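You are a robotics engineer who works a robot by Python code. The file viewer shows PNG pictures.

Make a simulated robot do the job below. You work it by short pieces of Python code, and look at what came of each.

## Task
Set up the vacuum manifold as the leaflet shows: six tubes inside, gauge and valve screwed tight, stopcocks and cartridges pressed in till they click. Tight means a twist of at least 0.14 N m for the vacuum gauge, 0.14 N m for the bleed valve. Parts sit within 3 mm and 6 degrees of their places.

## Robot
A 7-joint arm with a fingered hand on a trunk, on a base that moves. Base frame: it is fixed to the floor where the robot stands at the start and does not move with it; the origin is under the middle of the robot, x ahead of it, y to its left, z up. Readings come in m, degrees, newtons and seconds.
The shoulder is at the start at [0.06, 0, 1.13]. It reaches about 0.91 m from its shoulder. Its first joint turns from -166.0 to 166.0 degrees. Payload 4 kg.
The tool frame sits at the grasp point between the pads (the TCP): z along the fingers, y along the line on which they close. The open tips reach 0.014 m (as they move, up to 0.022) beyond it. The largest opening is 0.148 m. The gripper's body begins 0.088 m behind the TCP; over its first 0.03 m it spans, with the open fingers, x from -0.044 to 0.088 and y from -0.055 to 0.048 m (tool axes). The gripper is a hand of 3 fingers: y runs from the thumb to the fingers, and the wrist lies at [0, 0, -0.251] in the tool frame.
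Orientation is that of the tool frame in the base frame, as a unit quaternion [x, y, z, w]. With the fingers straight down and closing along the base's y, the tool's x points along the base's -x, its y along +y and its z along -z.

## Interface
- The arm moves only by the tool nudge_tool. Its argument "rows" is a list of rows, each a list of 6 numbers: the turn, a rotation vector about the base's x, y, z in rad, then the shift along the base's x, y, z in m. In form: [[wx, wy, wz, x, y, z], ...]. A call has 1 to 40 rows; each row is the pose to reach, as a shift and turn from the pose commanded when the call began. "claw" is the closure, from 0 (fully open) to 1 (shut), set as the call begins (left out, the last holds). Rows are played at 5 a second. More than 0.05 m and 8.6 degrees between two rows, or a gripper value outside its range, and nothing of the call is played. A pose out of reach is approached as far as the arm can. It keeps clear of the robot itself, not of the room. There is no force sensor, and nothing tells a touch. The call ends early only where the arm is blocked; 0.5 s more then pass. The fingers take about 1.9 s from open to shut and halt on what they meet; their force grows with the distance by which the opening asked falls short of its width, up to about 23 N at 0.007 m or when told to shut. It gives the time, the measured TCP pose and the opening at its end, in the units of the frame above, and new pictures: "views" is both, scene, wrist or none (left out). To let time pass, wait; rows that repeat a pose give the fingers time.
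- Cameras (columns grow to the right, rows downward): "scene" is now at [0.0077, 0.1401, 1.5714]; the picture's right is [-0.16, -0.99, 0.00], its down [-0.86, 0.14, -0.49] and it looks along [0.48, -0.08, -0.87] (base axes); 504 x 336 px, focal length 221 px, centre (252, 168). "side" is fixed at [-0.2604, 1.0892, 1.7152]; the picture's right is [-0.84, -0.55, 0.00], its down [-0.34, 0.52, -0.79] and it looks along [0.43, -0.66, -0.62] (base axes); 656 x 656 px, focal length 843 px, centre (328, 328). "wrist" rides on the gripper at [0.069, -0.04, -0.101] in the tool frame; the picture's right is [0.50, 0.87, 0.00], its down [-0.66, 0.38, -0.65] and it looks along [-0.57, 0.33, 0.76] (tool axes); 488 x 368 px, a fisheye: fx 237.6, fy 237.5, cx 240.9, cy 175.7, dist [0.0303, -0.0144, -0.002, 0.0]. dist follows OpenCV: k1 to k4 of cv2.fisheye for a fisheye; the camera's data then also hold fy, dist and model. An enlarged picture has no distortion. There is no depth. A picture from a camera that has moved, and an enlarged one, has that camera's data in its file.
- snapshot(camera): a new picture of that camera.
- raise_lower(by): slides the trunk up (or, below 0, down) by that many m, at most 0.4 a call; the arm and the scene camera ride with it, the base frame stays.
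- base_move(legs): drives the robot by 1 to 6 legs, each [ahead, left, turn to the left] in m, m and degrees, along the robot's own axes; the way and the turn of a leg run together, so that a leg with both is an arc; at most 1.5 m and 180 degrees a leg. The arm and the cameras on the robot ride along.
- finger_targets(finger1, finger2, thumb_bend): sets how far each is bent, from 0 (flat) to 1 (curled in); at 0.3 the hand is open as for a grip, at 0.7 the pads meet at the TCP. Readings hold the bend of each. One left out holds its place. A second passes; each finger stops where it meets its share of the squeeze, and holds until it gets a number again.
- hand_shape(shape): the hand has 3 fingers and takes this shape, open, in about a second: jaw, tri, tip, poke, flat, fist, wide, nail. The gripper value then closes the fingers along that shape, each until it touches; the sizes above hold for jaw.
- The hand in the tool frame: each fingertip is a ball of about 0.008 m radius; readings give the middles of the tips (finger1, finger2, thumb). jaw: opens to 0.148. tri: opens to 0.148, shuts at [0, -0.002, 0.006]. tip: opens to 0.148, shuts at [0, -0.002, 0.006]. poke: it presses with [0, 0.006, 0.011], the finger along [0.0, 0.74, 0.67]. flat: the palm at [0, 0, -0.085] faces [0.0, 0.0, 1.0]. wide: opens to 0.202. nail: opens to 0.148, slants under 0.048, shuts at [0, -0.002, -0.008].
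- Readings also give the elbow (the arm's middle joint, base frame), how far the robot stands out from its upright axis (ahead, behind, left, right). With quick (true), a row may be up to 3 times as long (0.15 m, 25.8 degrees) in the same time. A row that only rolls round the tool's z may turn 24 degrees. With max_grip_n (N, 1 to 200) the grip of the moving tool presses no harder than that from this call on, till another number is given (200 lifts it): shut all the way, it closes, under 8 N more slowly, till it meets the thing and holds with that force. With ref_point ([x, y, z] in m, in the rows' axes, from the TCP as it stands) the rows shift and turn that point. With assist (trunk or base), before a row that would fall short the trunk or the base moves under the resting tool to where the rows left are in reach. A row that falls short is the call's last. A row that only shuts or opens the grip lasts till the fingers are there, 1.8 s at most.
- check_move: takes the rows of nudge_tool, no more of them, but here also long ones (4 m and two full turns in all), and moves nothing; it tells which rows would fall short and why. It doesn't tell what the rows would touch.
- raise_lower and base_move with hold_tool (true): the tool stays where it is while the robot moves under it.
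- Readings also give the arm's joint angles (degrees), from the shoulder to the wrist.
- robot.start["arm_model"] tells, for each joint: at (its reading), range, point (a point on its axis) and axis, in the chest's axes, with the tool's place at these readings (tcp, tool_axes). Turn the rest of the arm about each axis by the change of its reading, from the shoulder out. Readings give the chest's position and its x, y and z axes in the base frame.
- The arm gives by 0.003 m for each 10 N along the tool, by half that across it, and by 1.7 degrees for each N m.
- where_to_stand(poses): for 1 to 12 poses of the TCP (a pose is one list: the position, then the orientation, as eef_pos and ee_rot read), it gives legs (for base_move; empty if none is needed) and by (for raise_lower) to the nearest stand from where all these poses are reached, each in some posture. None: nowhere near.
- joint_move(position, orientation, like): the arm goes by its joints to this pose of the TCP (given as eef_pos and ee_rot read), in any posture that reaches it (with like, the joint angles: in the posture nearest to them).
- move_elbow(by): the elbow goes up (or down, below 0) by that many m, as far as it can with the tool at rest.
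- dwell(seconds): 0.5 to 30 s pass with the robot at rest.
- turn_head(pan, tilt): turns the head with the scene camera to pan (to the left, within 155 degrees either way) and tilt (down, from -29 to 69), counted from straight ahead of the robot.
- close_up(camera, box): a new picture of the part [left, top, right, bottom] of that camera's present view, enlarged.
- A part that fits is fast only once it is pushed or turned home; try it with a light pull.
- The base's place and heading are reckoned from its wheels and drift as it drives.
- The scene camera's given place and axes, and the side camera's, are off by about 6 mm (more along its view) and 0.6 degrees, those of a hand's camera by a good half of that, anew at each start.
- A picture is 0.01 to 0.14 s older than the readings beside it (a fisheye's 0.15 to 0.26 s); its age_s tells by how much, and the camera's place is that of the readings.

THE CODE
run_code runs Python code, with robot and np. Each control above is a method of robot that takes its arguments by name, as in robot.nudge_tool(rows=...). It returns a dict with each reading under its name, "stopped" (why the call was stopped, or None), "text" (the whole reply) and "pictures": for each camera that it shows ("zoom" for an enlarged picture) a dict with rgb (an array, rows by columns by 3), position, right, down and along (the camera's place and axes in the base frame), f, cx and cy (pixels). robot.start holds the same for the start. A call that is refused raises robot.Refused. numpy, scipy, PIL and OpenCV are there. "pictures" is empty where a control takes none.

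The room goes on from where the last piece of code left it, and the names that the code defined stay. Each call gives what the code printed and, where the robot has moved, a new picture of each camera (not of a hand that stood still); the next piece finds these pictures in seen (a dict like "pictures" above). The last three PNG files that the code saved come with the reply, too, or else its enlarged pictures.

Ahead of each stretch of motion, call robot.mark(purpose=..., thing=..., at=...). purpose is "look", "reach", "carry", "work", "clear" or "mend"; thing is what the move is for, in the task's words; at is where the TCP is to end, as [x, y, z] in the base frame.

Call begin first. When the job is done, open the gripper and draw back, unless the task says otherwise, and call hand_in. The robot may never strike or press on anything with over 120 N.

Request:
begin()

```text
The code runs in /workdir/runs/start0.
t: 0.0
eef_pos: [0.1692, -0.2763, 1.1152]
ee_rot: [0.001, 1.0, -0.001, 0.001]
width: 0.1481
shape: jaw
bend: [0.3, 0.3, 0.3]
fingertips: [[0.0709, 0.0404, 0.0053], [-0.0717, 0.042, 0.0066], [-0.0003, -0.0821, 0.0058]]
joint angles: [3.6, -16.3, -55.0, 123.0, -14.5, 67.2, -141.8]
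elbow: [-0.0169, -0.0271, 1.4623]
trunk travel left (down, up): [-0.565, 0.025]
robot x, y, heading: [-0.0003, 0.0012, 0.1]
stands out: [0.261, 0.285, 0.326, 0.367]
chest position: [0.0001, -0.0002, 1.1286]
chest axes: [[1.0, 0.0, 0.0001], [0.0, 1.0, 0.0], [-0.0001, 0.0, 1.0]]
head pan, tilt: [-9.2, 60.8]
at 0 s; pictures: scene, wrist, side
```

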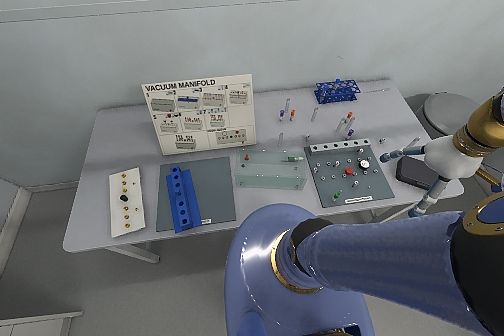

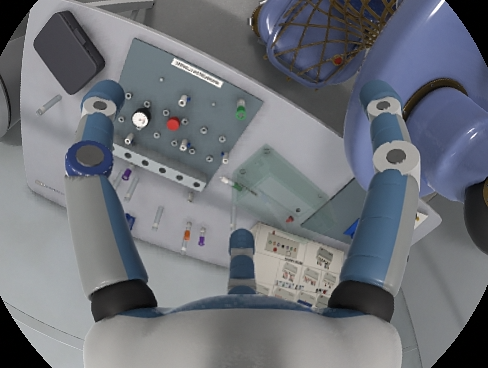

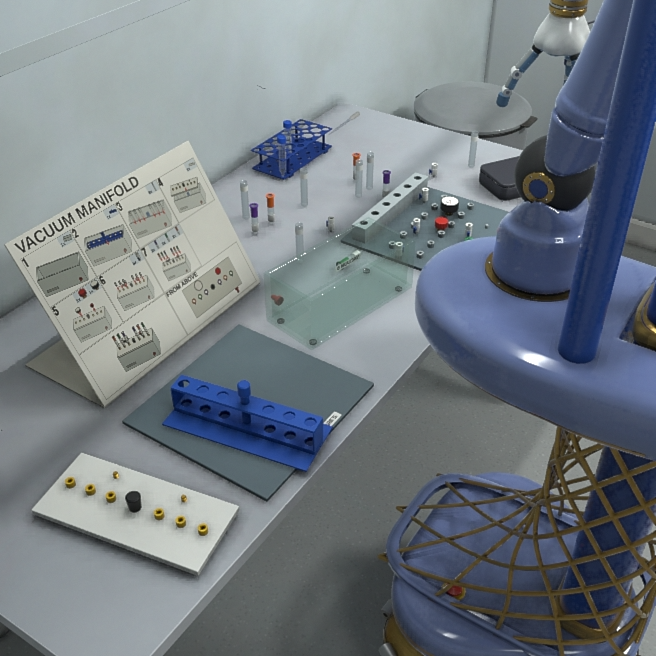

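```python
from PIL import Image
import json
print(robot.start.keys())
for k,v in robot.start.items():
    if k not in('pictures','text'): print(k,v)
def save(p,name,scale=1):
    im=Image.fromarray(p['rgb'])
    if scale!=1: im=im.resize((int(im.width*scale),int(im.height*scale)),Image.LANCZOS)
    im.save(name)
r=robot.close_up(camera='scene',box=[138,68,262,160]); p=r['pictures']['zoom']; print({k:v for k,v in p.items() if k!='rgb'},p['rgb'].shape); save(p,'a.png',2)
r=robot.close_up(camera='side',box=[0,135,270,405]); p=r['pictures']['zoom']; print(p['rgb'].shape); save(p,'b.png',1.5)
```

```text
dict_keys(['stopped', 'text', 't', 'eef_pos', 'ee_rot', 'width', 'shape', 'bend', 'fingertips', 'joint angles', 'elbow', 'trunk travel left (down, up)', 'robot x, y, heading', 'stands out', 'chest position', 'chest axes', 'head pan, tilt', 'pictures', 'arm_model'])
stopped None
t 0.0
eef_pos [0.1692, -0.2763, 1.1152]
ee_rot [0.001, 1.0, -0.001, 0.001]
width 0.1481
shape jaw
bend [0.3, 0.3, 0.3]
fingertips [[0.0709, 0.0404, 0.0053], [-0.0717, 0.042, 0.0066], [-0.0003, -0.0821, 0.0058]]
joint angles [3.6, -16.3, -55.0, 123.0, -14.5, 67.2, -141.8]
elbow [-0.0169, -0.0271, 1.4623]
trunk travel left (down, up) [-0.565, 0.025]
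robot x, y, heading [-0.0003, 0.0012, 0.1]
stands out [0.261, 0.285, 0.326, 0.367]
chest position [0.0001, -0.0002, 1.1286]
chest axes [[1.0, 0.0, 0.0001], [0.0, 1.0, 0.0], [-0.0001, 0.0, 1.0]]
head pan, tilt [-9.2, 60.8]
arm_model {'at': [3.63, -16.35, -55.01, 123.02, -14.48, 67.19, -141.8], 'range': [[-164.0, 164.0], [-84.0, 118.0], [-147.0, 147.0], [2.0, 147.0], [-164.0, 164.0], [-115.0, 115.0], [-172.0, 172.0]], 'point': [[0.06, 0.0, -0.1617], [0.0601, 0.0, 0.0002], [0.0317, 0.0018, 0.0971], [-0.0163, -0.0251, 0.3291], [0.044, -0.1165, 0.3216], [0.1693, -0.2759, 0.2363], [0.1693, -0.2759, 0.1663]], 'axis': [[-0.0001, 0.0, -1.0], [0.0634, 0.998, 0.0], [-0.2808, 0.0178, 0.9596], [0.8209, 0.5225, 0.2306], [0.57, -0.7245, -0.3876], [0.7859, 0.6183, 0.0], [0.0, 0.0, -1.0]], 'slides': [False, False, False, False, False, False, False], 'tcp': [0.1693, -0.2759, -0.0144], 'tool_axes': [[-1.0, 0.0002, 0.0], [0.0002, 1.0, 0.0], [0.0, 0.0, -1.0]]}
{'position': array([0.0077, 0.1401, 1.5714]), 'right': array([-0.159 , -0.9873,  0.    ]), 'down': array([-0.8618,  0.1388, -0.4879]), 'along': array([ 0.4817, -0.0776, -0.8729]), 'f': 806.6, 'cx': 441.9, 'cy': 365.2, 'age_s': 0.118} (336, 504, 3)
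(656, 656, 3)
at 0 s; pictures: a.png, b.png
```

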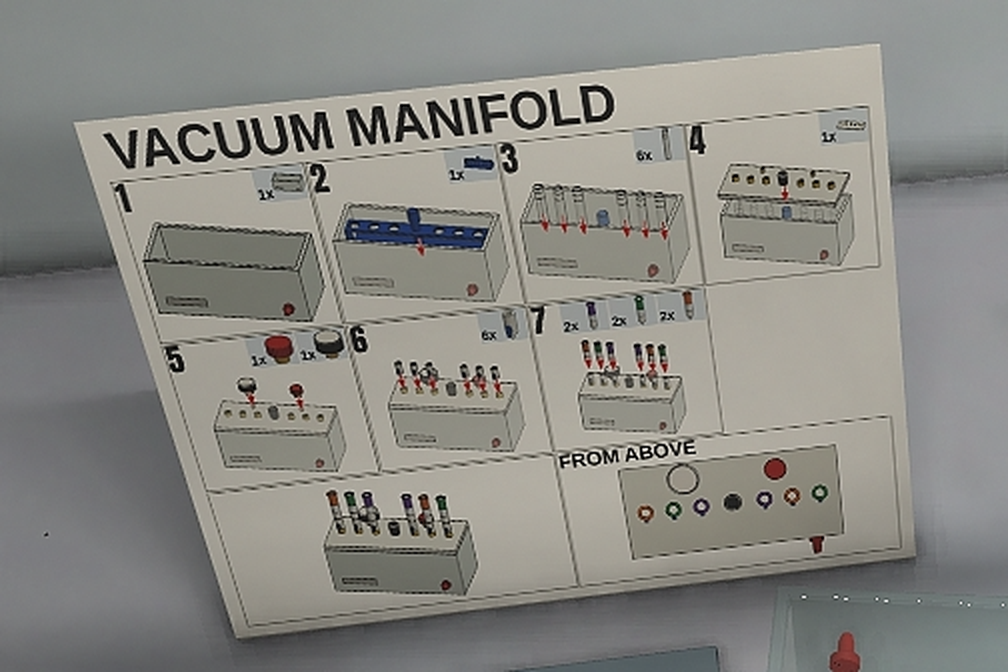

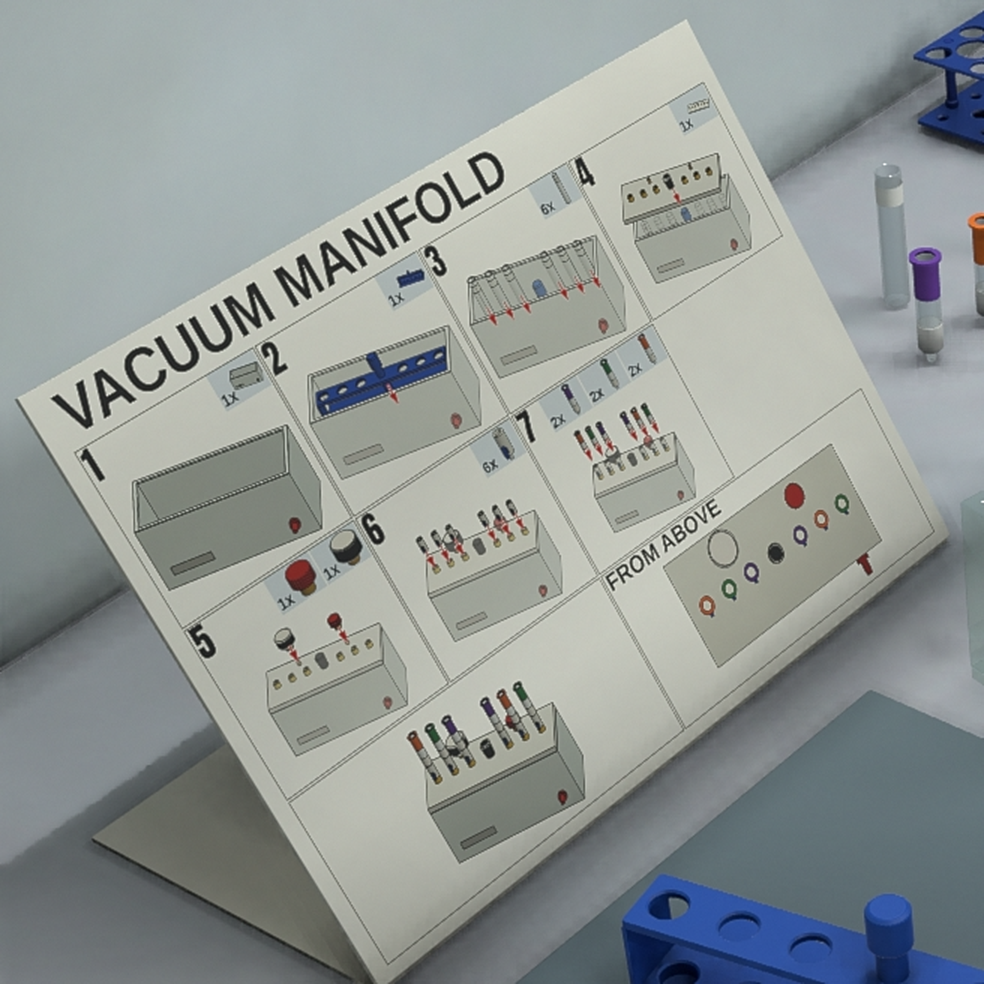

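```python
def cu(cam,box,name,scale=1.5):
    r=robot.close_up(camera=cam,box=box); p=r['pictures']['zoom']; save(p,name,scale); return p
p1=cu('side',[150,235,265,350],'a.png')
p2=cu('side',[60,235,175,350],'b.png')
p3=cu('scene',[200,115,256,152],'c.png',2)
```

```text
at 0 s; pictures: a.png, b.png, c.png
```

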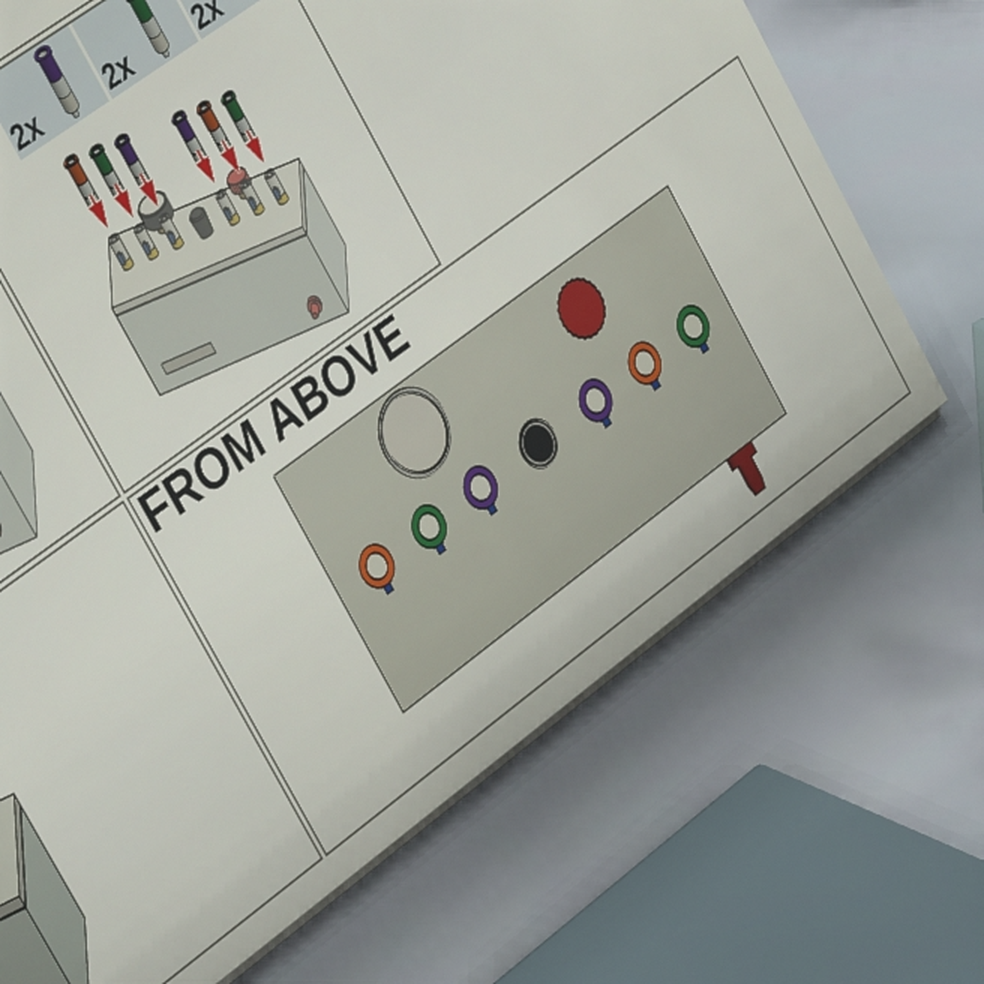

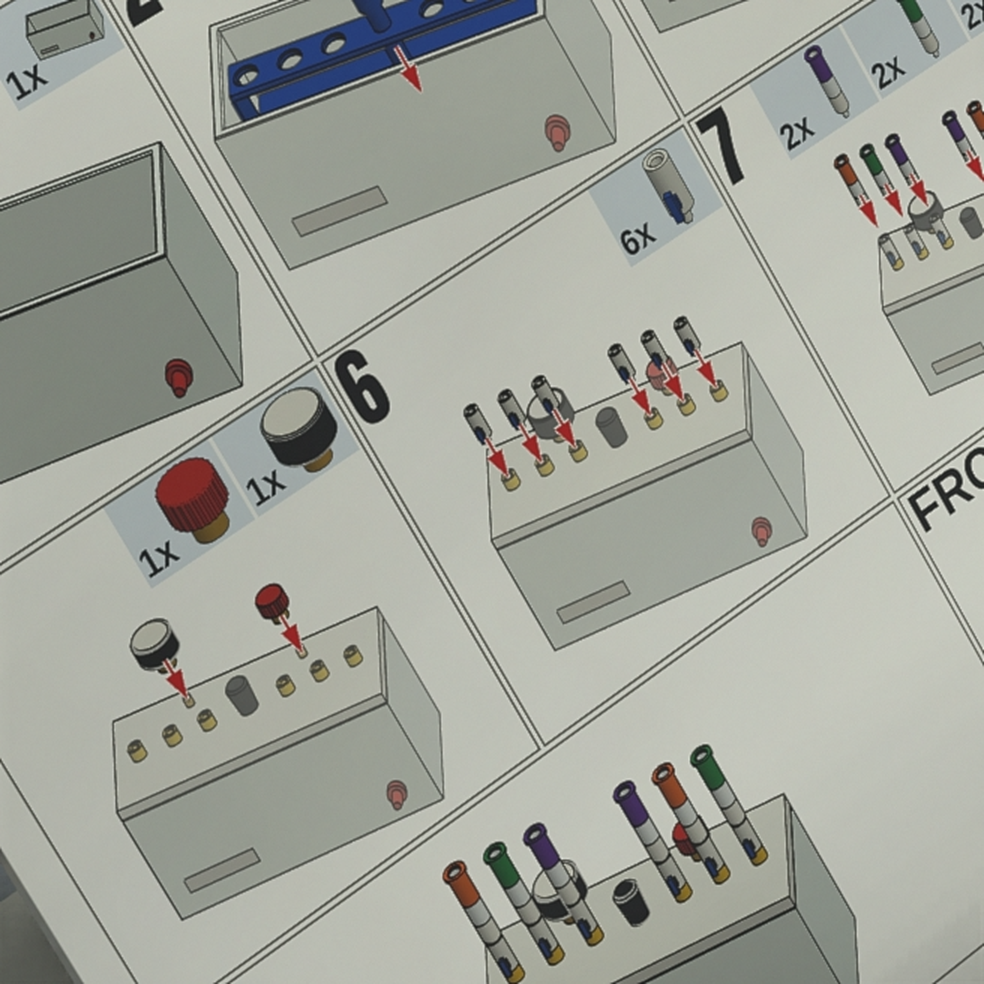

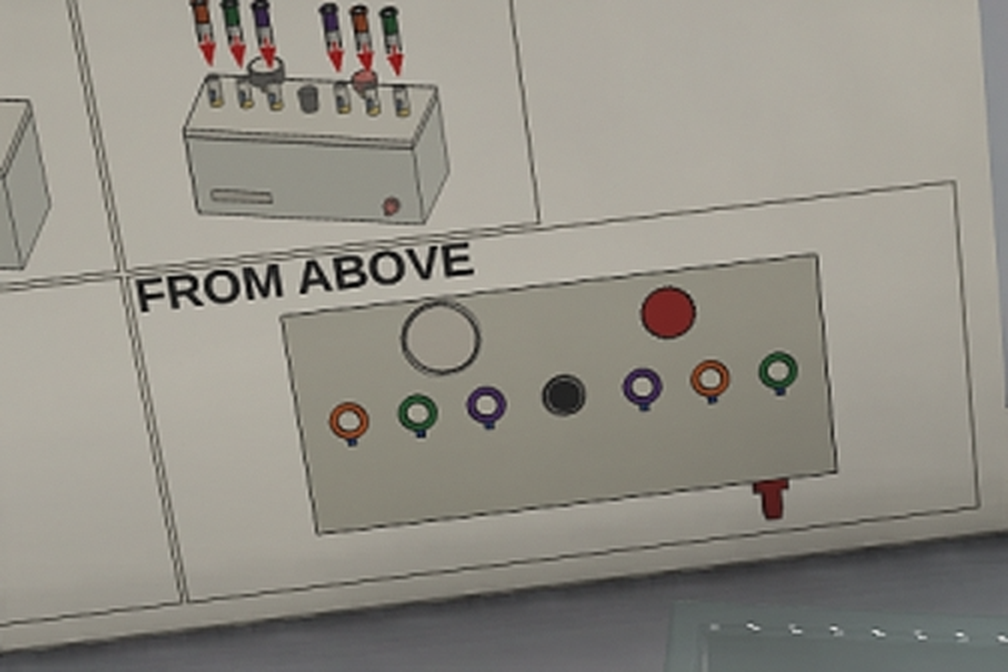

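```python
s1=cu('side',[335,140,505,310],'a.png')
s2=cu('side',[230,140,400,310],'b.png')
s3=cu('side',[255,210,425,380],'c.png')
```

```text
at 0 s; pictures: a.png, b.png, c.png
```

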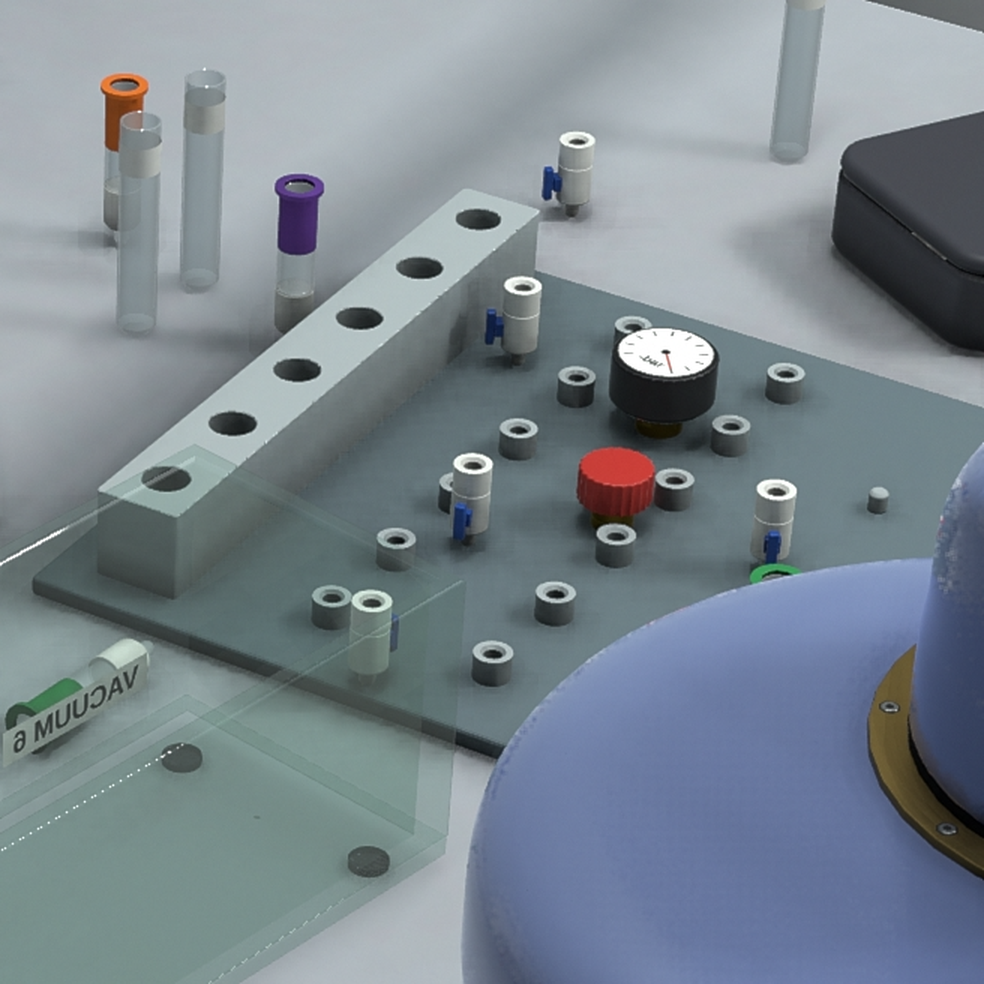

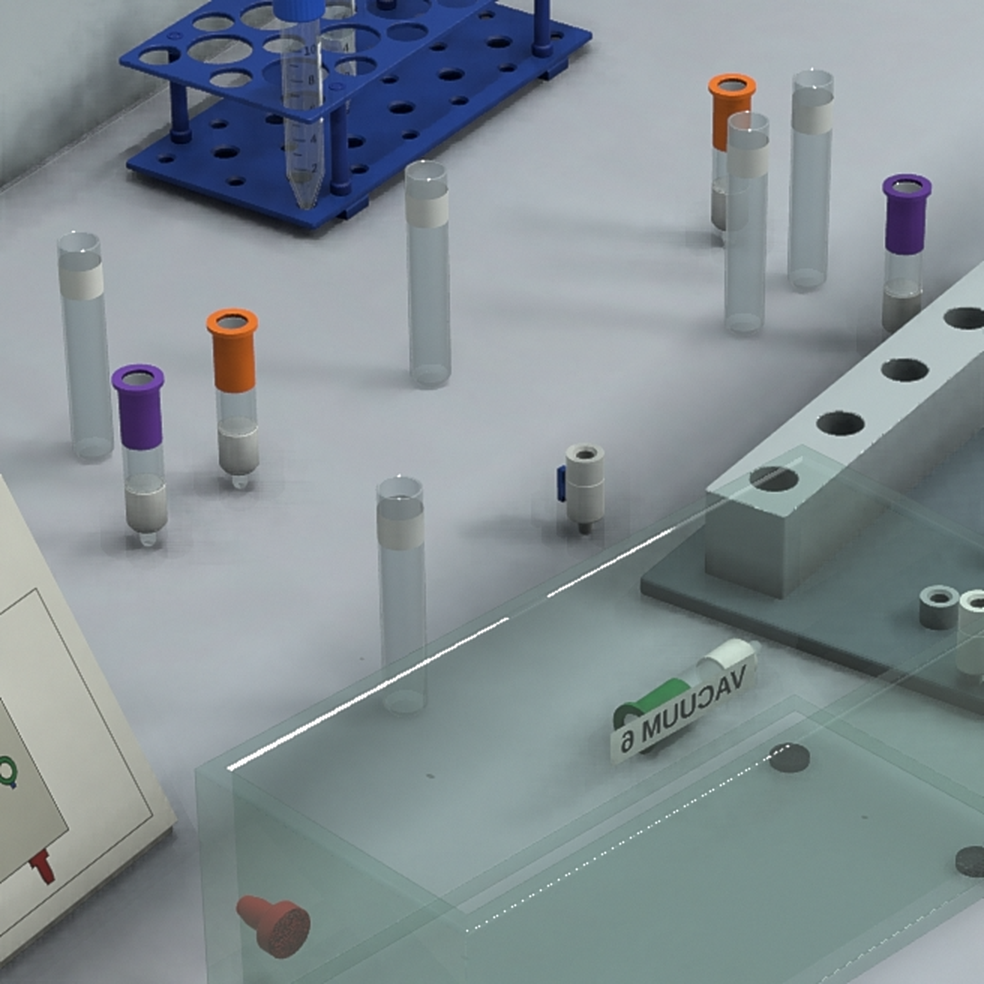

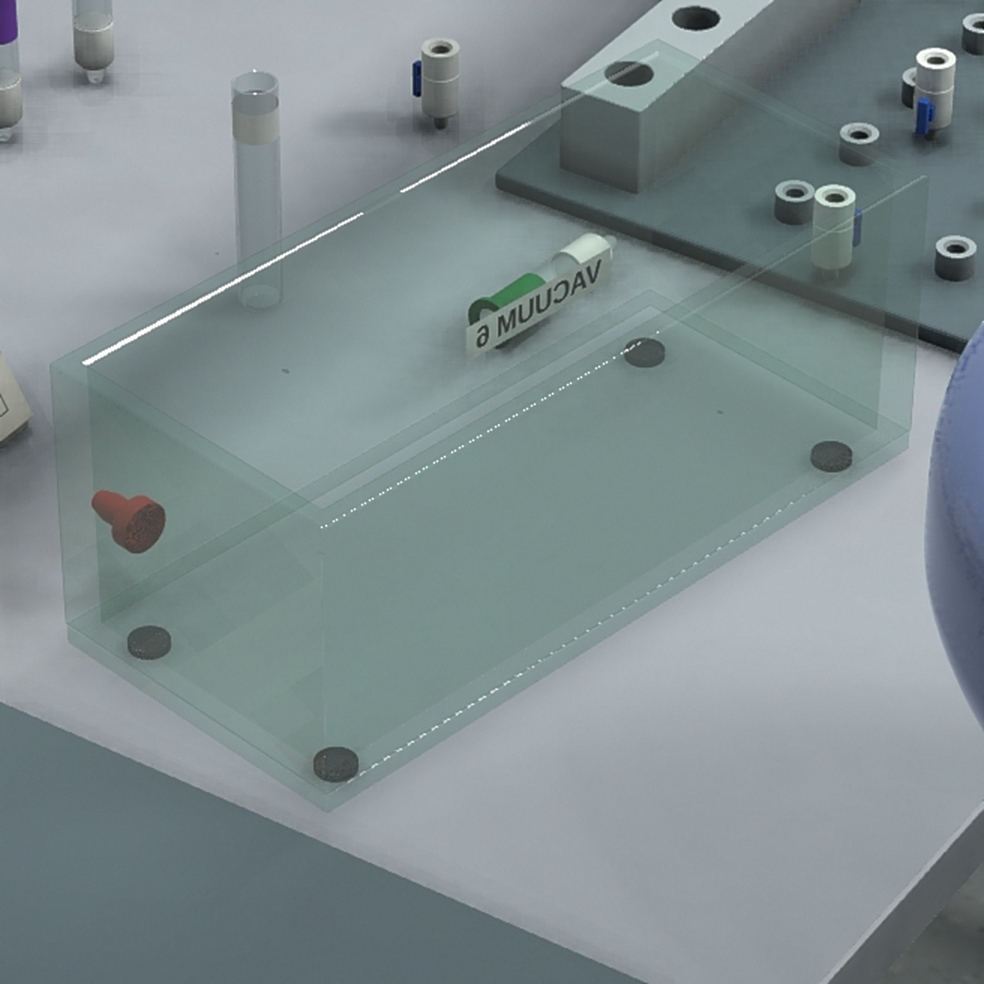

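```python
h1=cu('scene',[298,135,403,210],'a.png',2)
h2=cu('scene',[265,85,400,175],'b.png',2)
h3=cu('scene',[225,135,315,195],'c.png',2)
```

```text
at 0 s; pictures: a.png, b.png, c.png
```

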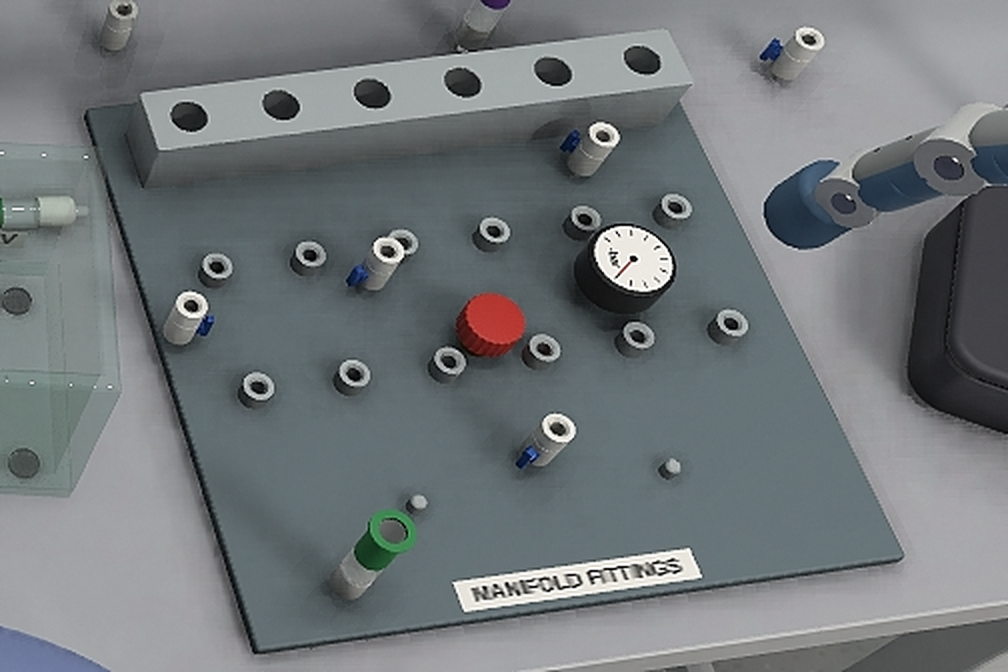

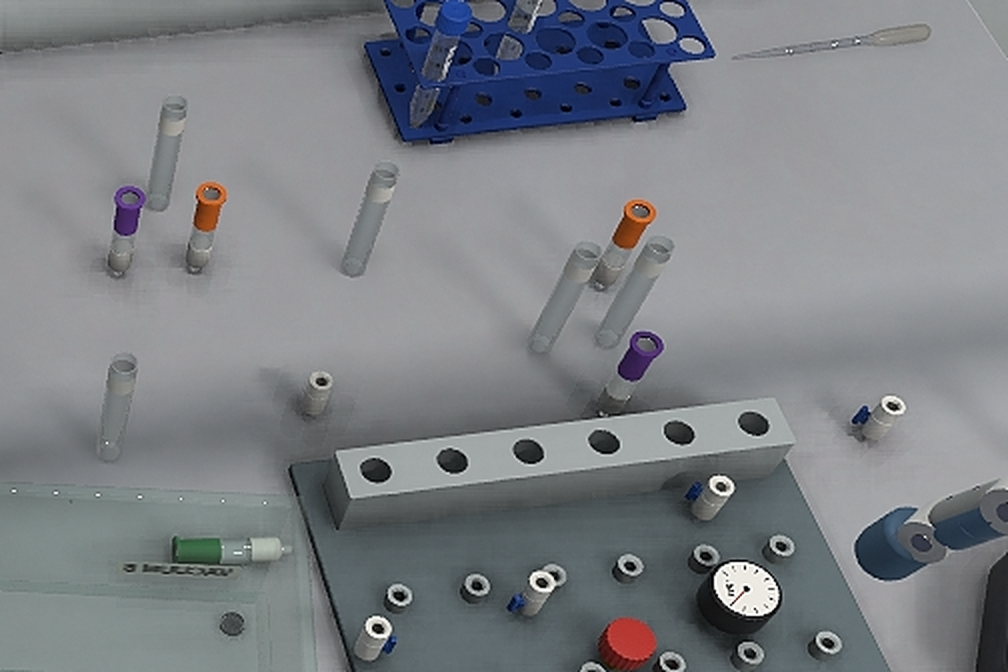

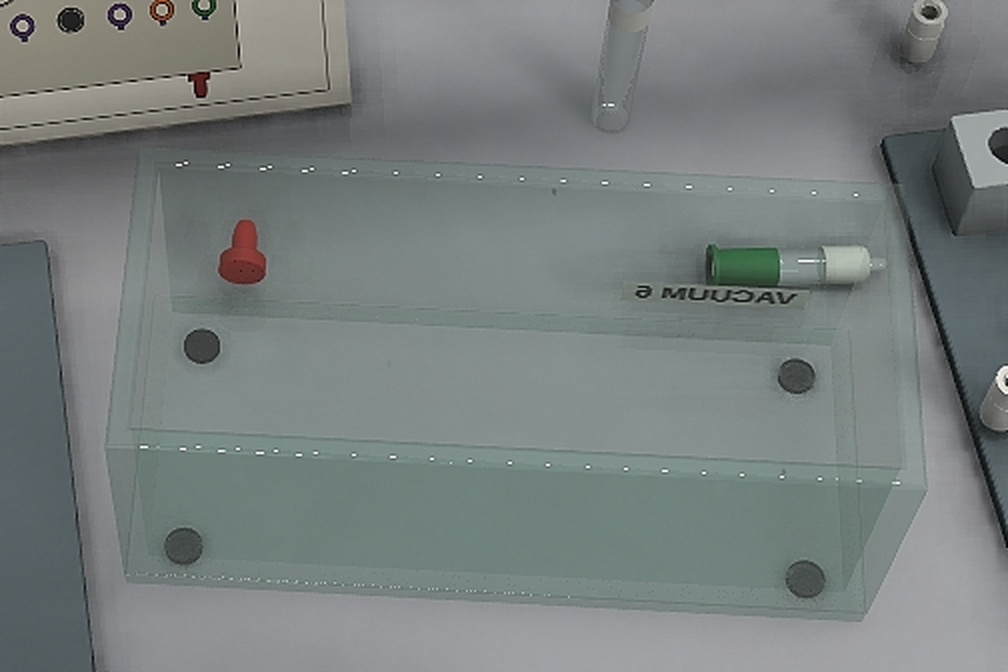

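```python
s4=cu('side',[150,340,350,540],'a.png')
s5=cu('side',[25,410,245,630],'b.png')
h4=cu('scene',[100,150,240,243],'c.png',2)
```

```text
at 0 s; pictures: a.png, b.png, c.png
```

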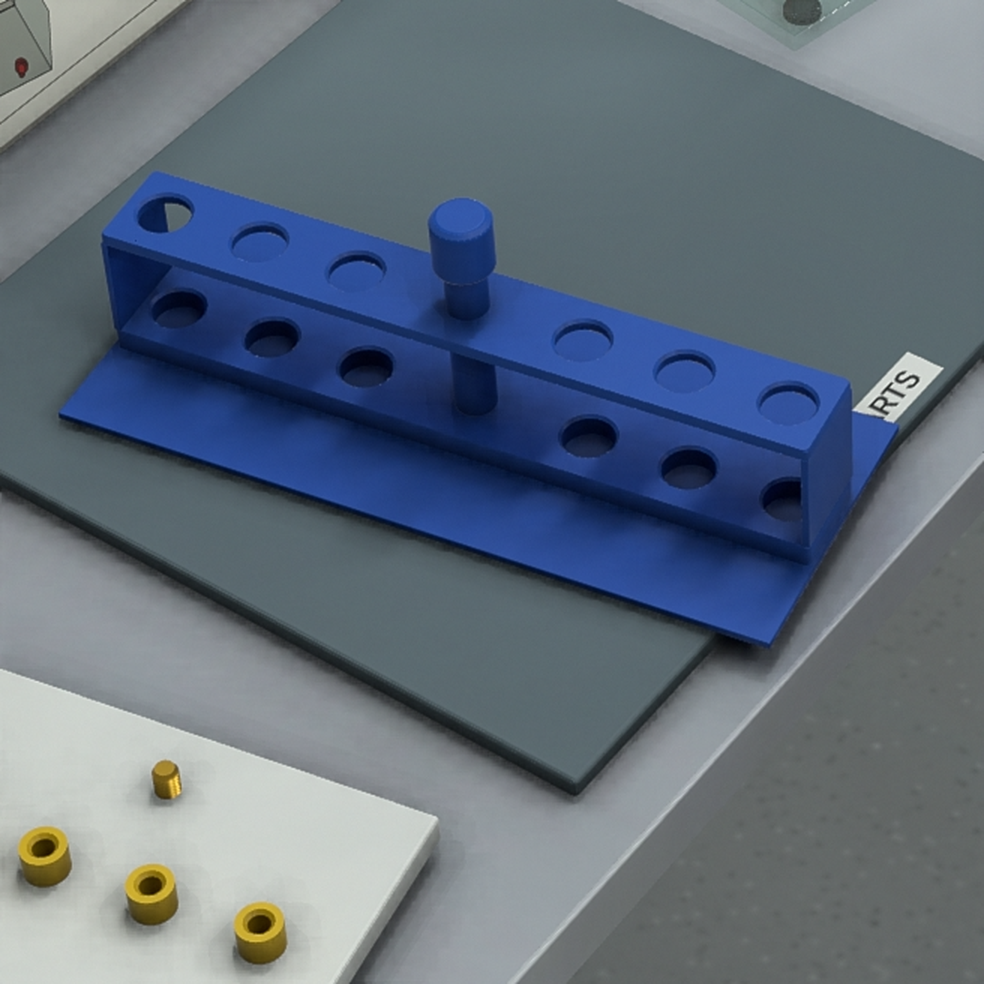

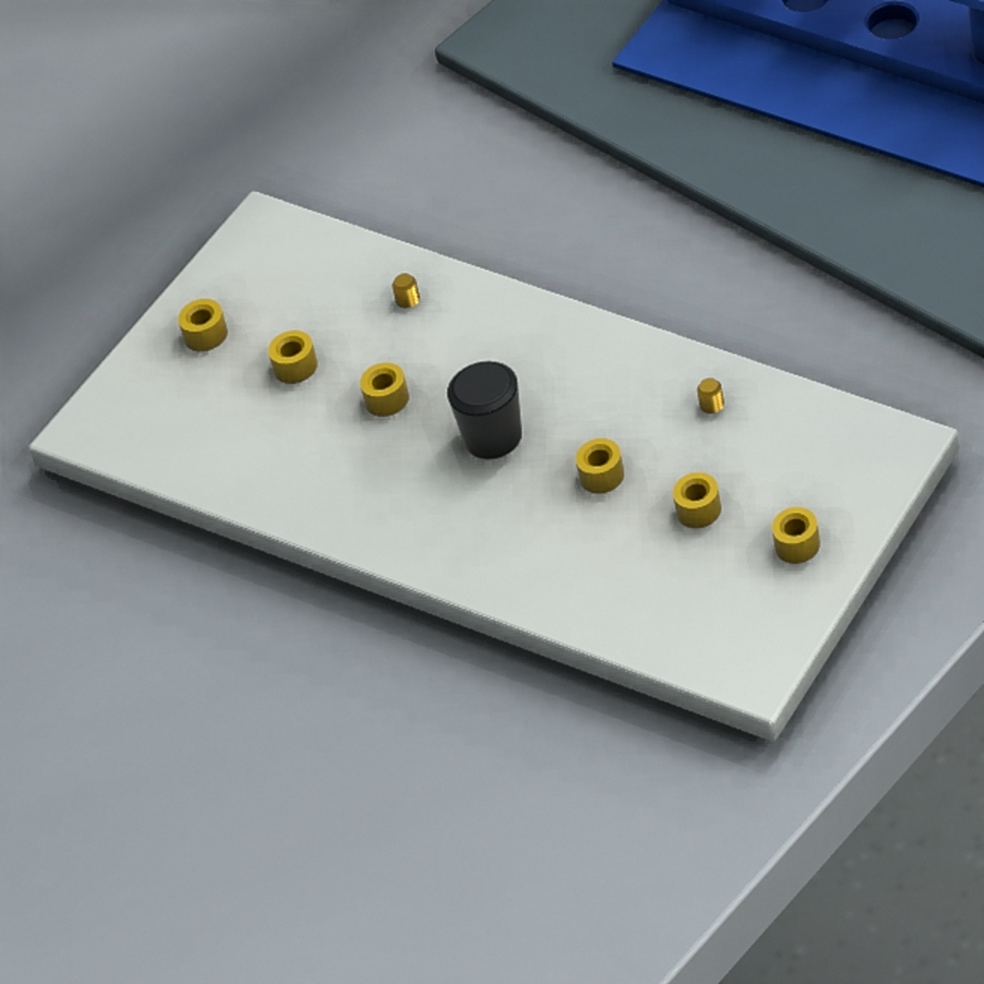

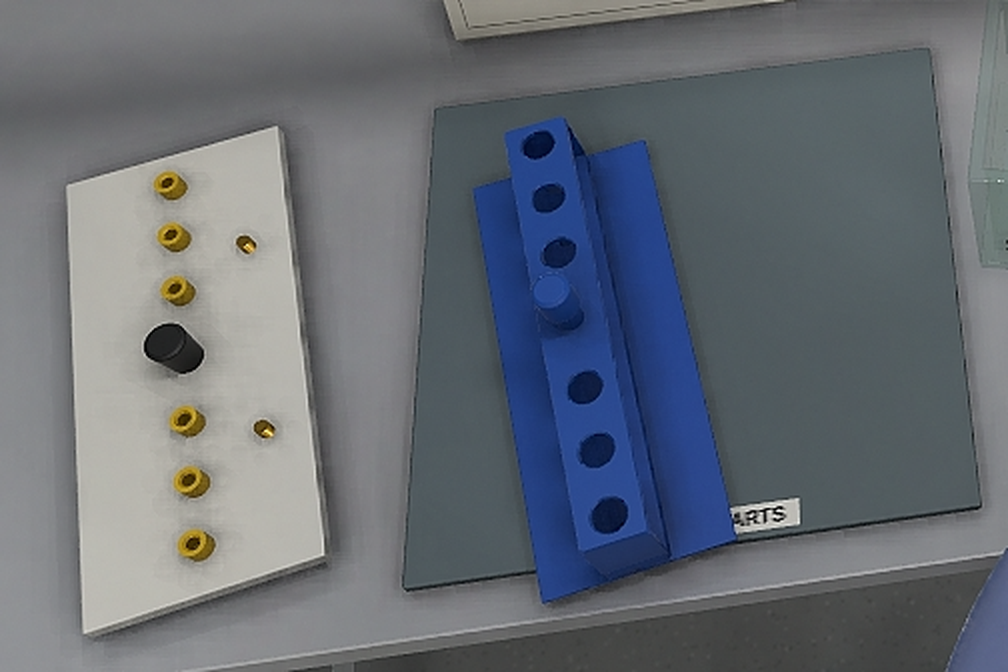

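```python
_=cu('side',[25,205,135,315],'a.png')
_=cu('side',[115,150,225,260],'b.png')
w1=cu('wrist',[20,30,320,270],'c.png',2)
print({k:v for k,v in w1.items() if k!='rgb'})
print({k:v for k,v in robot.start['pictures']['wrist'].items() if k!='rgb'})
print({k:v for k,v in robot.start['pictures']['side'].items() if k!='rgb'})
print({k:v for k,v in robot.start['pictures']['scene'].items() if k!='rgb'})
```

```text
{'position': array([ 0.1007, -0.3152,  1.2158]), 'right': array([-5.007e-01,  8.656e-01,  3.000e-04]), 'down': array([0.6549, 0.3785, 0.6541]), 'along': array([ 0.5661,  0.3278, -0.7564]), 'f': 239.6, 'cx': 393.4, 'cy': 300.8, 'age_s': 0.171}
{'position': array([ 0.1007, -0.3152,  1.2158]), 'right': array([-5.007e-01,  8.656e-01,  3.000e-04]), 'down': array([0.6549, 0.3785, 0.6541]), 'along': array([ 0.5661,  0.3278, -0.7564]), 'f': 237.6, 'cx': 240.9, 'cy': 175.7, 'fy': 237.5, 'dist': array([ 0.0303, -0.0144, -0.002 ,  0.    ]), 'model': 'fisheye', 'age_s': 0.171}
{'position': array([-0.2604,  1.0892,  1.7152]), 'right': array([-0.8381, -0.5455,  0.    ]), 'down': array([-0.3377,  0.5188, -0.7854]), 'along': array([ 0.4285, -0.6582, -0.619 ]), 'f': 843.2, 'cx': 328.0, 'cy': 328.0, 'age_s': 0.111}
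{'position': array([0.0077, 0.1401, 1.5714]), 'right': array([-0.159 , -0.9873,  0.    ]), 'down': array([-0.8618,  0.1388, -0.4879]), 'along': array([ 0.4817, -0.0776, -0.8729]), 'f': 220.8, 'cx': 252.0, 'cy': 168.0, 'age_s': 0.118}
at 0 s; pictures: a.png, b.png, c.png
```

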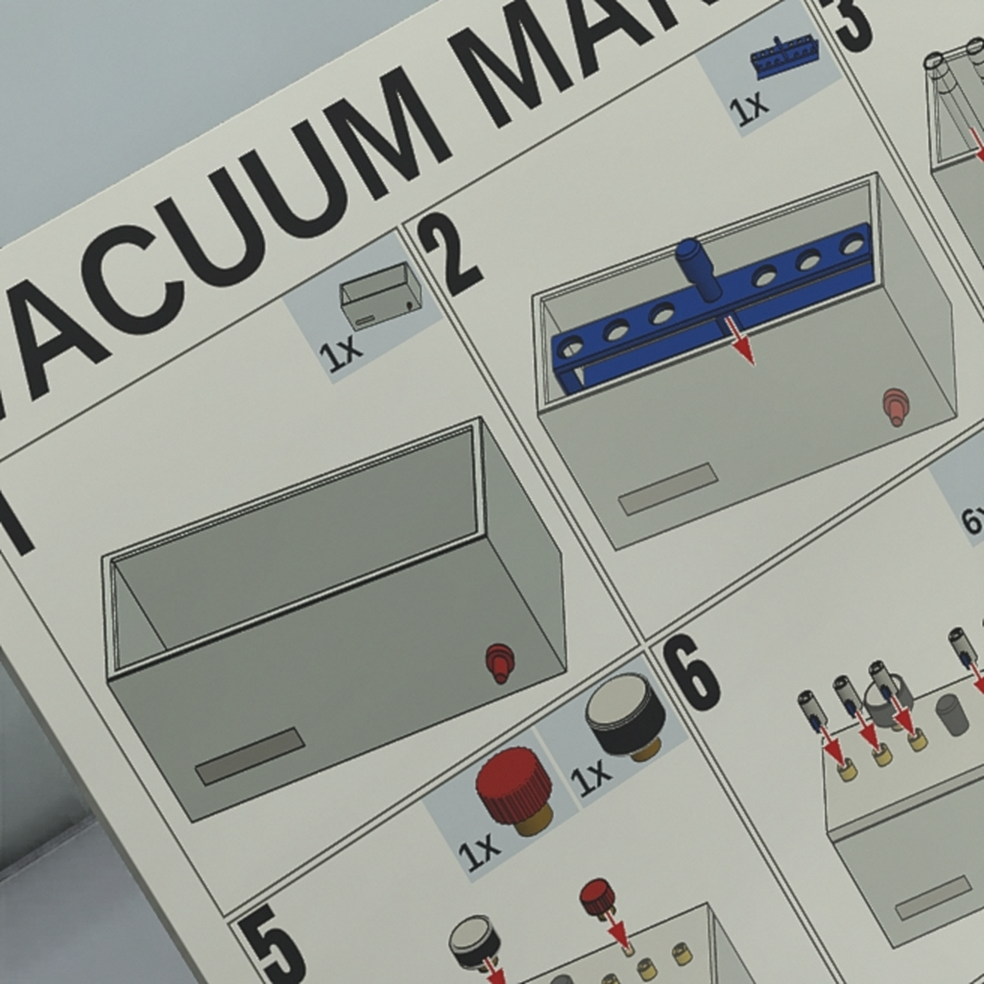

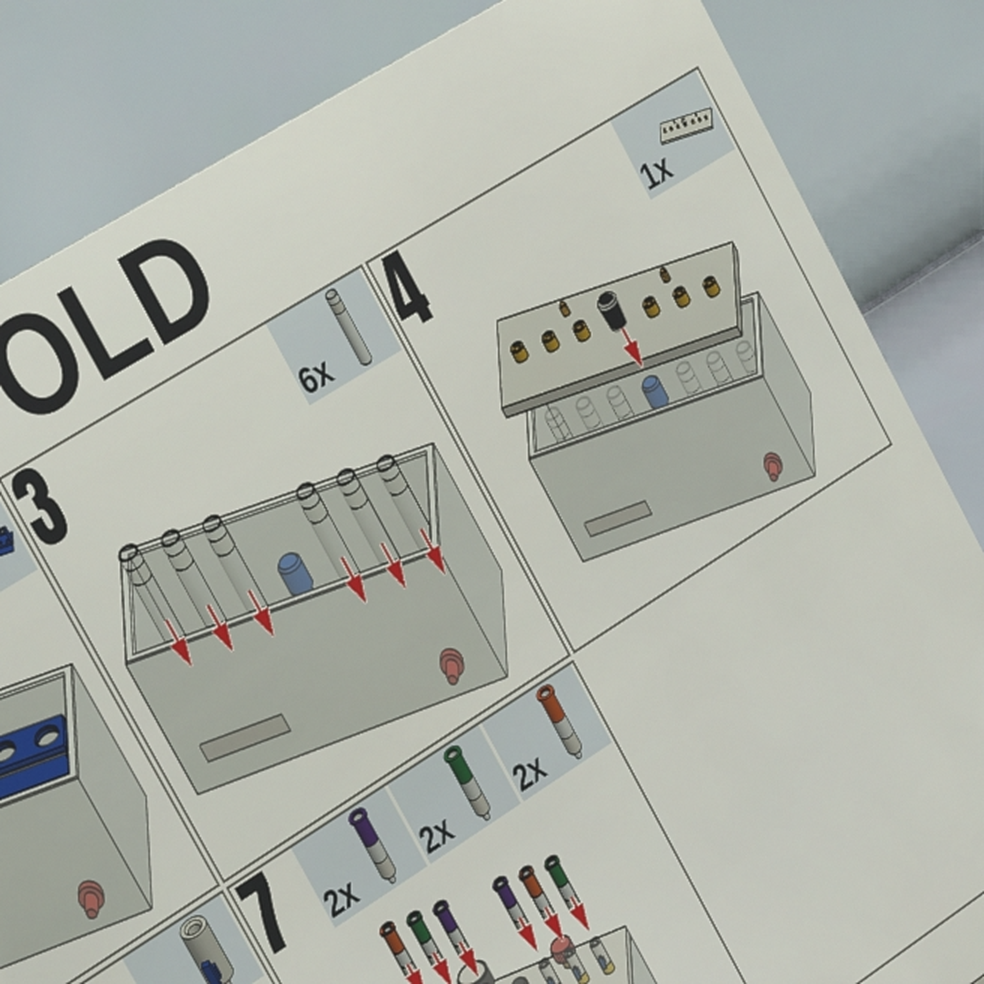

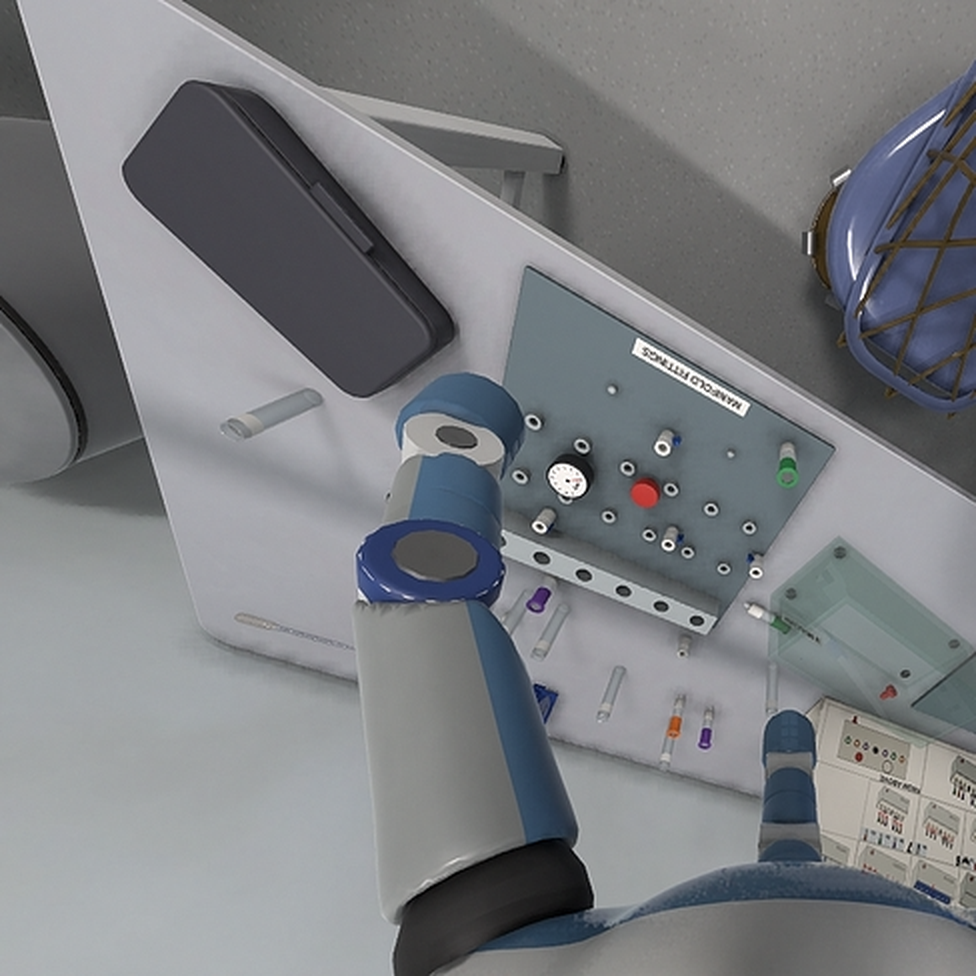

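```python
import cv2
from scipy.spatial.transform import Rotation as Rot
from scipy.optimize import least_squares
np.set_printoptions(precision=4,suppress=True,linewidth=160)
def camR(p):
    R=np.array([p['right'],p['down'],p['along']],float).T
    u,s,vt=np.linalg.svd(R); return u@vt
def ray(p,u,v,s=1):
    u=u/s; v=v/s   # continuous pixel coordinates
    x=(u-p['cx'])/p['f']; y=(v-p['cy'])/p.get('fy',p['f'])
    if p.get('model')=='fisheye':
        td=np.hypot(x,y); th=td; k=p['dist']
        for _ in range(20): th=td/(1+k[0]*th**2+k[1]*th**4+k[2]*th**6+k[3]*th**8)
        d=np.array([x/td*np.sin(th),y/td*np.sin(th),np.cos(th)])
    else: d=np.array([x,y,1.]); d/=np.linalg.norm(d)
    return np.array(p['position'],float),camR(p)@d
def tri(*rays):
    A=np.zeros((3,3));b=np.zeros(3)
    for o,d in rays:
        M=np.eye(3)-np.outer(d,d);A+=M;b+=M@o
    X=np.linalg.solve(A,b)
    return X,[round(1000*np.linalg.norm(np.cross(X-o,d)),1) for o,d in rays]
def onz(r,z):
    o,d=r; return o+d*(z-o[2])/d[2]
def proj(p,X):
    X=np.atleast_2d(X); c=(X-p['position'])@camR(p)
    if p.get('model')=='fisheye':
        r=np.hypot(c[:,0],c[:,1]); th=np.arctan2(r,c[:,2]);k=p['dist']
        td=th*(1+k[0]*th**2+k[1]*th**4+k[2]*th**6+k[3]*th**8)
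        return np.c_[p['f']*c[:,0]/r*td+p['cx'],p['fy']*c[:,1]/r*td+p['cy']]
    return np.c_[p['f']*c[:,0]/c[:,2]+p['cx'],p['f']*c[:,1]/c[:,2]+p['cy']]
obs0={
'lidknob':[(s5,483,385,1.5),(h4,166,343,2)],
'lidp1':[(s5,202,314,1.5),(h4,167,184,2)],
'lidp6':[(s5,795,523,1.5),(h4,193,543,2)],
'lidc1':[(s5,254,191,1.5),(h4,277,126,2)],
'lidc2':[(s5,958,431,1.5),(h4,324,555,2)],
'lidc3':[(s5,773,722,1.5),(h4,83,633,2)],
'lidc4':[(s5,30,446,1.5),(h4,66,185,2)],
'rackknob':[(s4,461,217,1.5),(h4,550,291,2)],
'rackh1':[(s4,165,213,1.5),(h4,538,145,2)],
'rackh6':[(s4,788,402,1.5),(h4,609,514,2)],
'rackb1':[(s4,59,414,1.5),(h4,473,188,2)],
'rackb2':[(s4,768,642,1.5),(h4,542,601,2)],
'rackb3':[(s4,898,424,1.5),(h4,736,540,2)],
'foot1':[(s3,149,641,1.5),(h3,202,346,2)],
'foot2':[(s3,644,351,1.5),(h3,796,376,2)],
'foot3':[(s3,831,455,1.5),(h3,805,579,2)],
'foot4':[(s3,336,763,1.5),(h3,184,546,2)],
'ch1':[(s3,51,366,1.5),(h3,141,149,2)],
'ch2':[(s3,660,39,1.5),(h3,903,184,2)],
'ch3':[(s3,928,177,1.5),(h3,927,489,2)],
'ch4':[(s3,320,527,1.5),(h3,105,448,2)],
'tubeA':[(s2,79,242,1.5),(h2,174,105,2)],
'tubeB':[(s2,426,171,1.5),(h2,385,172,2)],
'tubeC':[(s2,400,488,1.5),(h2,123,364,2)],
'tubeD':[(s2,748,122,1.5),(h2,587,252,2)],
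'tubeE':[(s2,813,79,1.5),(h2,659,247,2)],
'tubeAb':[(s2,93,449,1.5),(h2,158,203,2)],
'tubeBb':[(s2,430,377,1.5),(h2,353,269,2)],
'pur1':[(s2,138,377,1.5),(h2,129,197,2)],
'ora1':[(s2,232,321,1.5),(h2,211,193,2)],
'ora2':[(s2,732,85,1.5),(h2,639,211,2)],
'pur2':[(s2,907,186,1.5),(h2,646,344,2)],
'sc1':[(s2,585,454,1.5),(h2,321,381,2)],
'sc2':[(s1,577,141,1.5),(h1,809,39,2)],
'sc3':[(s1,522,286,1.5),(h1,603,135,2)],
'sc4':[(s1,473,463,1.5),(h1,387,250,2)],
'sc5':[(s1,371,601,1.5),(h1,191,304,2)],
'sc6':[(s1,776,490,1.5),(h1,558,428,2)],
'gauge':[(s1,665,352,1.5),(h1,633,258,2)],
'valve':[(s1,616,467,1.5),(h1,495,318,2)],
'blk1':[(s1,166,478,1.5),(h1,189,116,2)],
'blk6':[(s1,478,218,1.5),(h1,642,60,2)],
'gre2tip':[(s3,612,241,1.5),(h3,885,264,2)],
'gre2top':[(s3,484,315,1.5),(h3,709,264,2)],
}
P0={}
for k,v in obs0.items():
    X,e=tri(*[ray(*o) for o in v]); P0[k]=X; print(k,X,e)
```

```text
lidknob [0.3985 0.576  0.7856] [np.float64(5.3), np.float64(5.3)]
lidp1 [0.5064 0.5961 0.7703] [np.float64(6.2), np.float64(6.2)]
lidp6 [0.2903 0.556  0.7721] [np.float64(3.8), np.float64(3.8)]
lidc1 [0.5411 0.5422 0.7608] [np.float64(5.9), np.float64(5.9)]
lidc2 [0.2759 0.494  0.7633] [np.float64(3.2), np.float64(3.2)]
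lidc3 [0.2559 0.6104 0.7608] [np.float64(2.9), np.float64(2.9)]
lidc4 [0.5211 0.6596 0.7591] [np.float64(5.6), np.float64(5.6)]
rackknob [0.3649 0.3565 0.8498] [np.float64(5.1), np.float64(5.1)]
rackh1 [0.4735 0.3753 0.8112] [np.float64(5.9), np.float64(5.9)]
rackh6 [0.2576 0.3378 0.8139] [np.float64(3.1), np.float64(3.1)]
rackb1 [0.4811 0.4275 0.7599] [np.float64(5.3), np.float64(5.3)]
rackb2 [0.2346 0.3845 0.763 ] [np.float64(2.7), np.float64(2.7)]
rackb3 [0.2497 0.2868 0.766 ] [np.float64(3.4), np.float64(3.4)]
foot1 [0.4785 0.1048 0.7598] [np.float64(6.1), np.float64(6.1)]
foot2 [ 0.425  -0.1113  0.7685] [np.float64(5.5), np.float64(5.5)]
foot3 [ 0.3427 -0.0932  0.7689] [np.float64(4.3), np.float64(4.3)]
foot4 [0.3955 0.1228 0.76  ] [np.float64(5.0), np.float64(5.0)]
ch1 [0.5001 0.1193 0.8654] [np.float64(6.7), np.float64(6.7)]
ch2 [ 0.4348 -0.1315  0.8781] [np.float64(5.4), np.float64(5.4)]
ch3 [ 0.3218 -0.1074  0.8774] [np.float64(4.2), np.float64(4.2)]
ch4 [0.3836 0.1457 0.8687] [np.float64(5.8), np.float64(5.8)]
tubeA [ 0.7469 -0.1447  0.8503] [np.float64(10.0), np.float64(10.0)]
tubeB [ 0.6671 -0.2521  0.8557] [np.float64(9.4), np.float64(9.4)]
tubeC [ 0.5532 -0.0682  0.8522] [np.float64(7.7), np.float64(7.7)]
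tubeD [ 0.5829 -0.3427  0.8618] [np.float64(8.4), np.float64(8.4)]
tubeE [ 0.5783 -0.3827  0.8639] [np.float64(8.5), np.float64(8.5)]
tubeAb [ 0.7491 -0.1472  0.7622] [np.float64(9.5), np.float64(9.5)]
tubeBb [ 0.6689 -0.2546  0.7674] [np.float64(9.0), np.float64(9.0)]
pur1 [ 0.6936 -0.1067  0.8307] [np.float64(8.6), np.float64(8.6)]
ora1 [ 0.6879 -0.156   0.8319] [np.float64(8.7), np.float64(8.7)]
ora2 [ 0.6232 -0.3973  0.843 ] [np.float64(8.3), np.float64(8.3)]
pur2 [ 0.5254 -0.3622  0.8444] [np.float64(7.1), np.float64(7.1)]
sc1 [ 0.5608 -0.1948  0.8001] [np.float64(7.3), np.float64(7.3)]
sc2 [ 0.4788 -0.5017  0.817 ] [np.float64(6.3), np.float64(6.3)]
sc3 [ 0.4404 -0.3818  0.8201] [np.float64(5.8), np.float64(5.8)]
sc4 [ 0.3988 -0.2653  0.8163] [np.float64(5.0), np.float64(5.0)]
sc5 [ 0.3885 -0.1733  0.8114] [np.float64(4.9), np.float64(4.9)]
sc6 [ 0.3011 -0.3046  0.8188] [np.float64(3.5), np.float64(3.5)]
gauge [ 0.3757 -0.3693  0.8191] [np.float64(4.6), np.float64(4.6)]
valve [ 0.3619 -0.3048  0.8074] [np.float64(4.5), np.float64(4.5)]
blk1 [ 0.4866 -0.2023  0.8117] [np.float64(6.4), np.float64(6.4)]
blk6 [ 0.4766 -0.415   0.8225] [np.float64(6.4), np.float64(6.4)]
gre2tip [ 0.4641 -0.1551  0.775 ] [np.float64(6.1), np.float64(6.1)]
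gre2top [ 0.4745 -0.0887  0.7768] [np.float64(6.8), np.float64(6.8)]
at 0 s; pictures: none, as the robot has not moved
```

```python
s6=cu('side',[450,0,620,170],'a.png')
h5=cu('scene',[370,110,504,225],'b.png',2)
s7=cu('side',[400,170,656,426],'c.png')
```

```text
at 0 s; pictures: a.png, b.png, c.png
```

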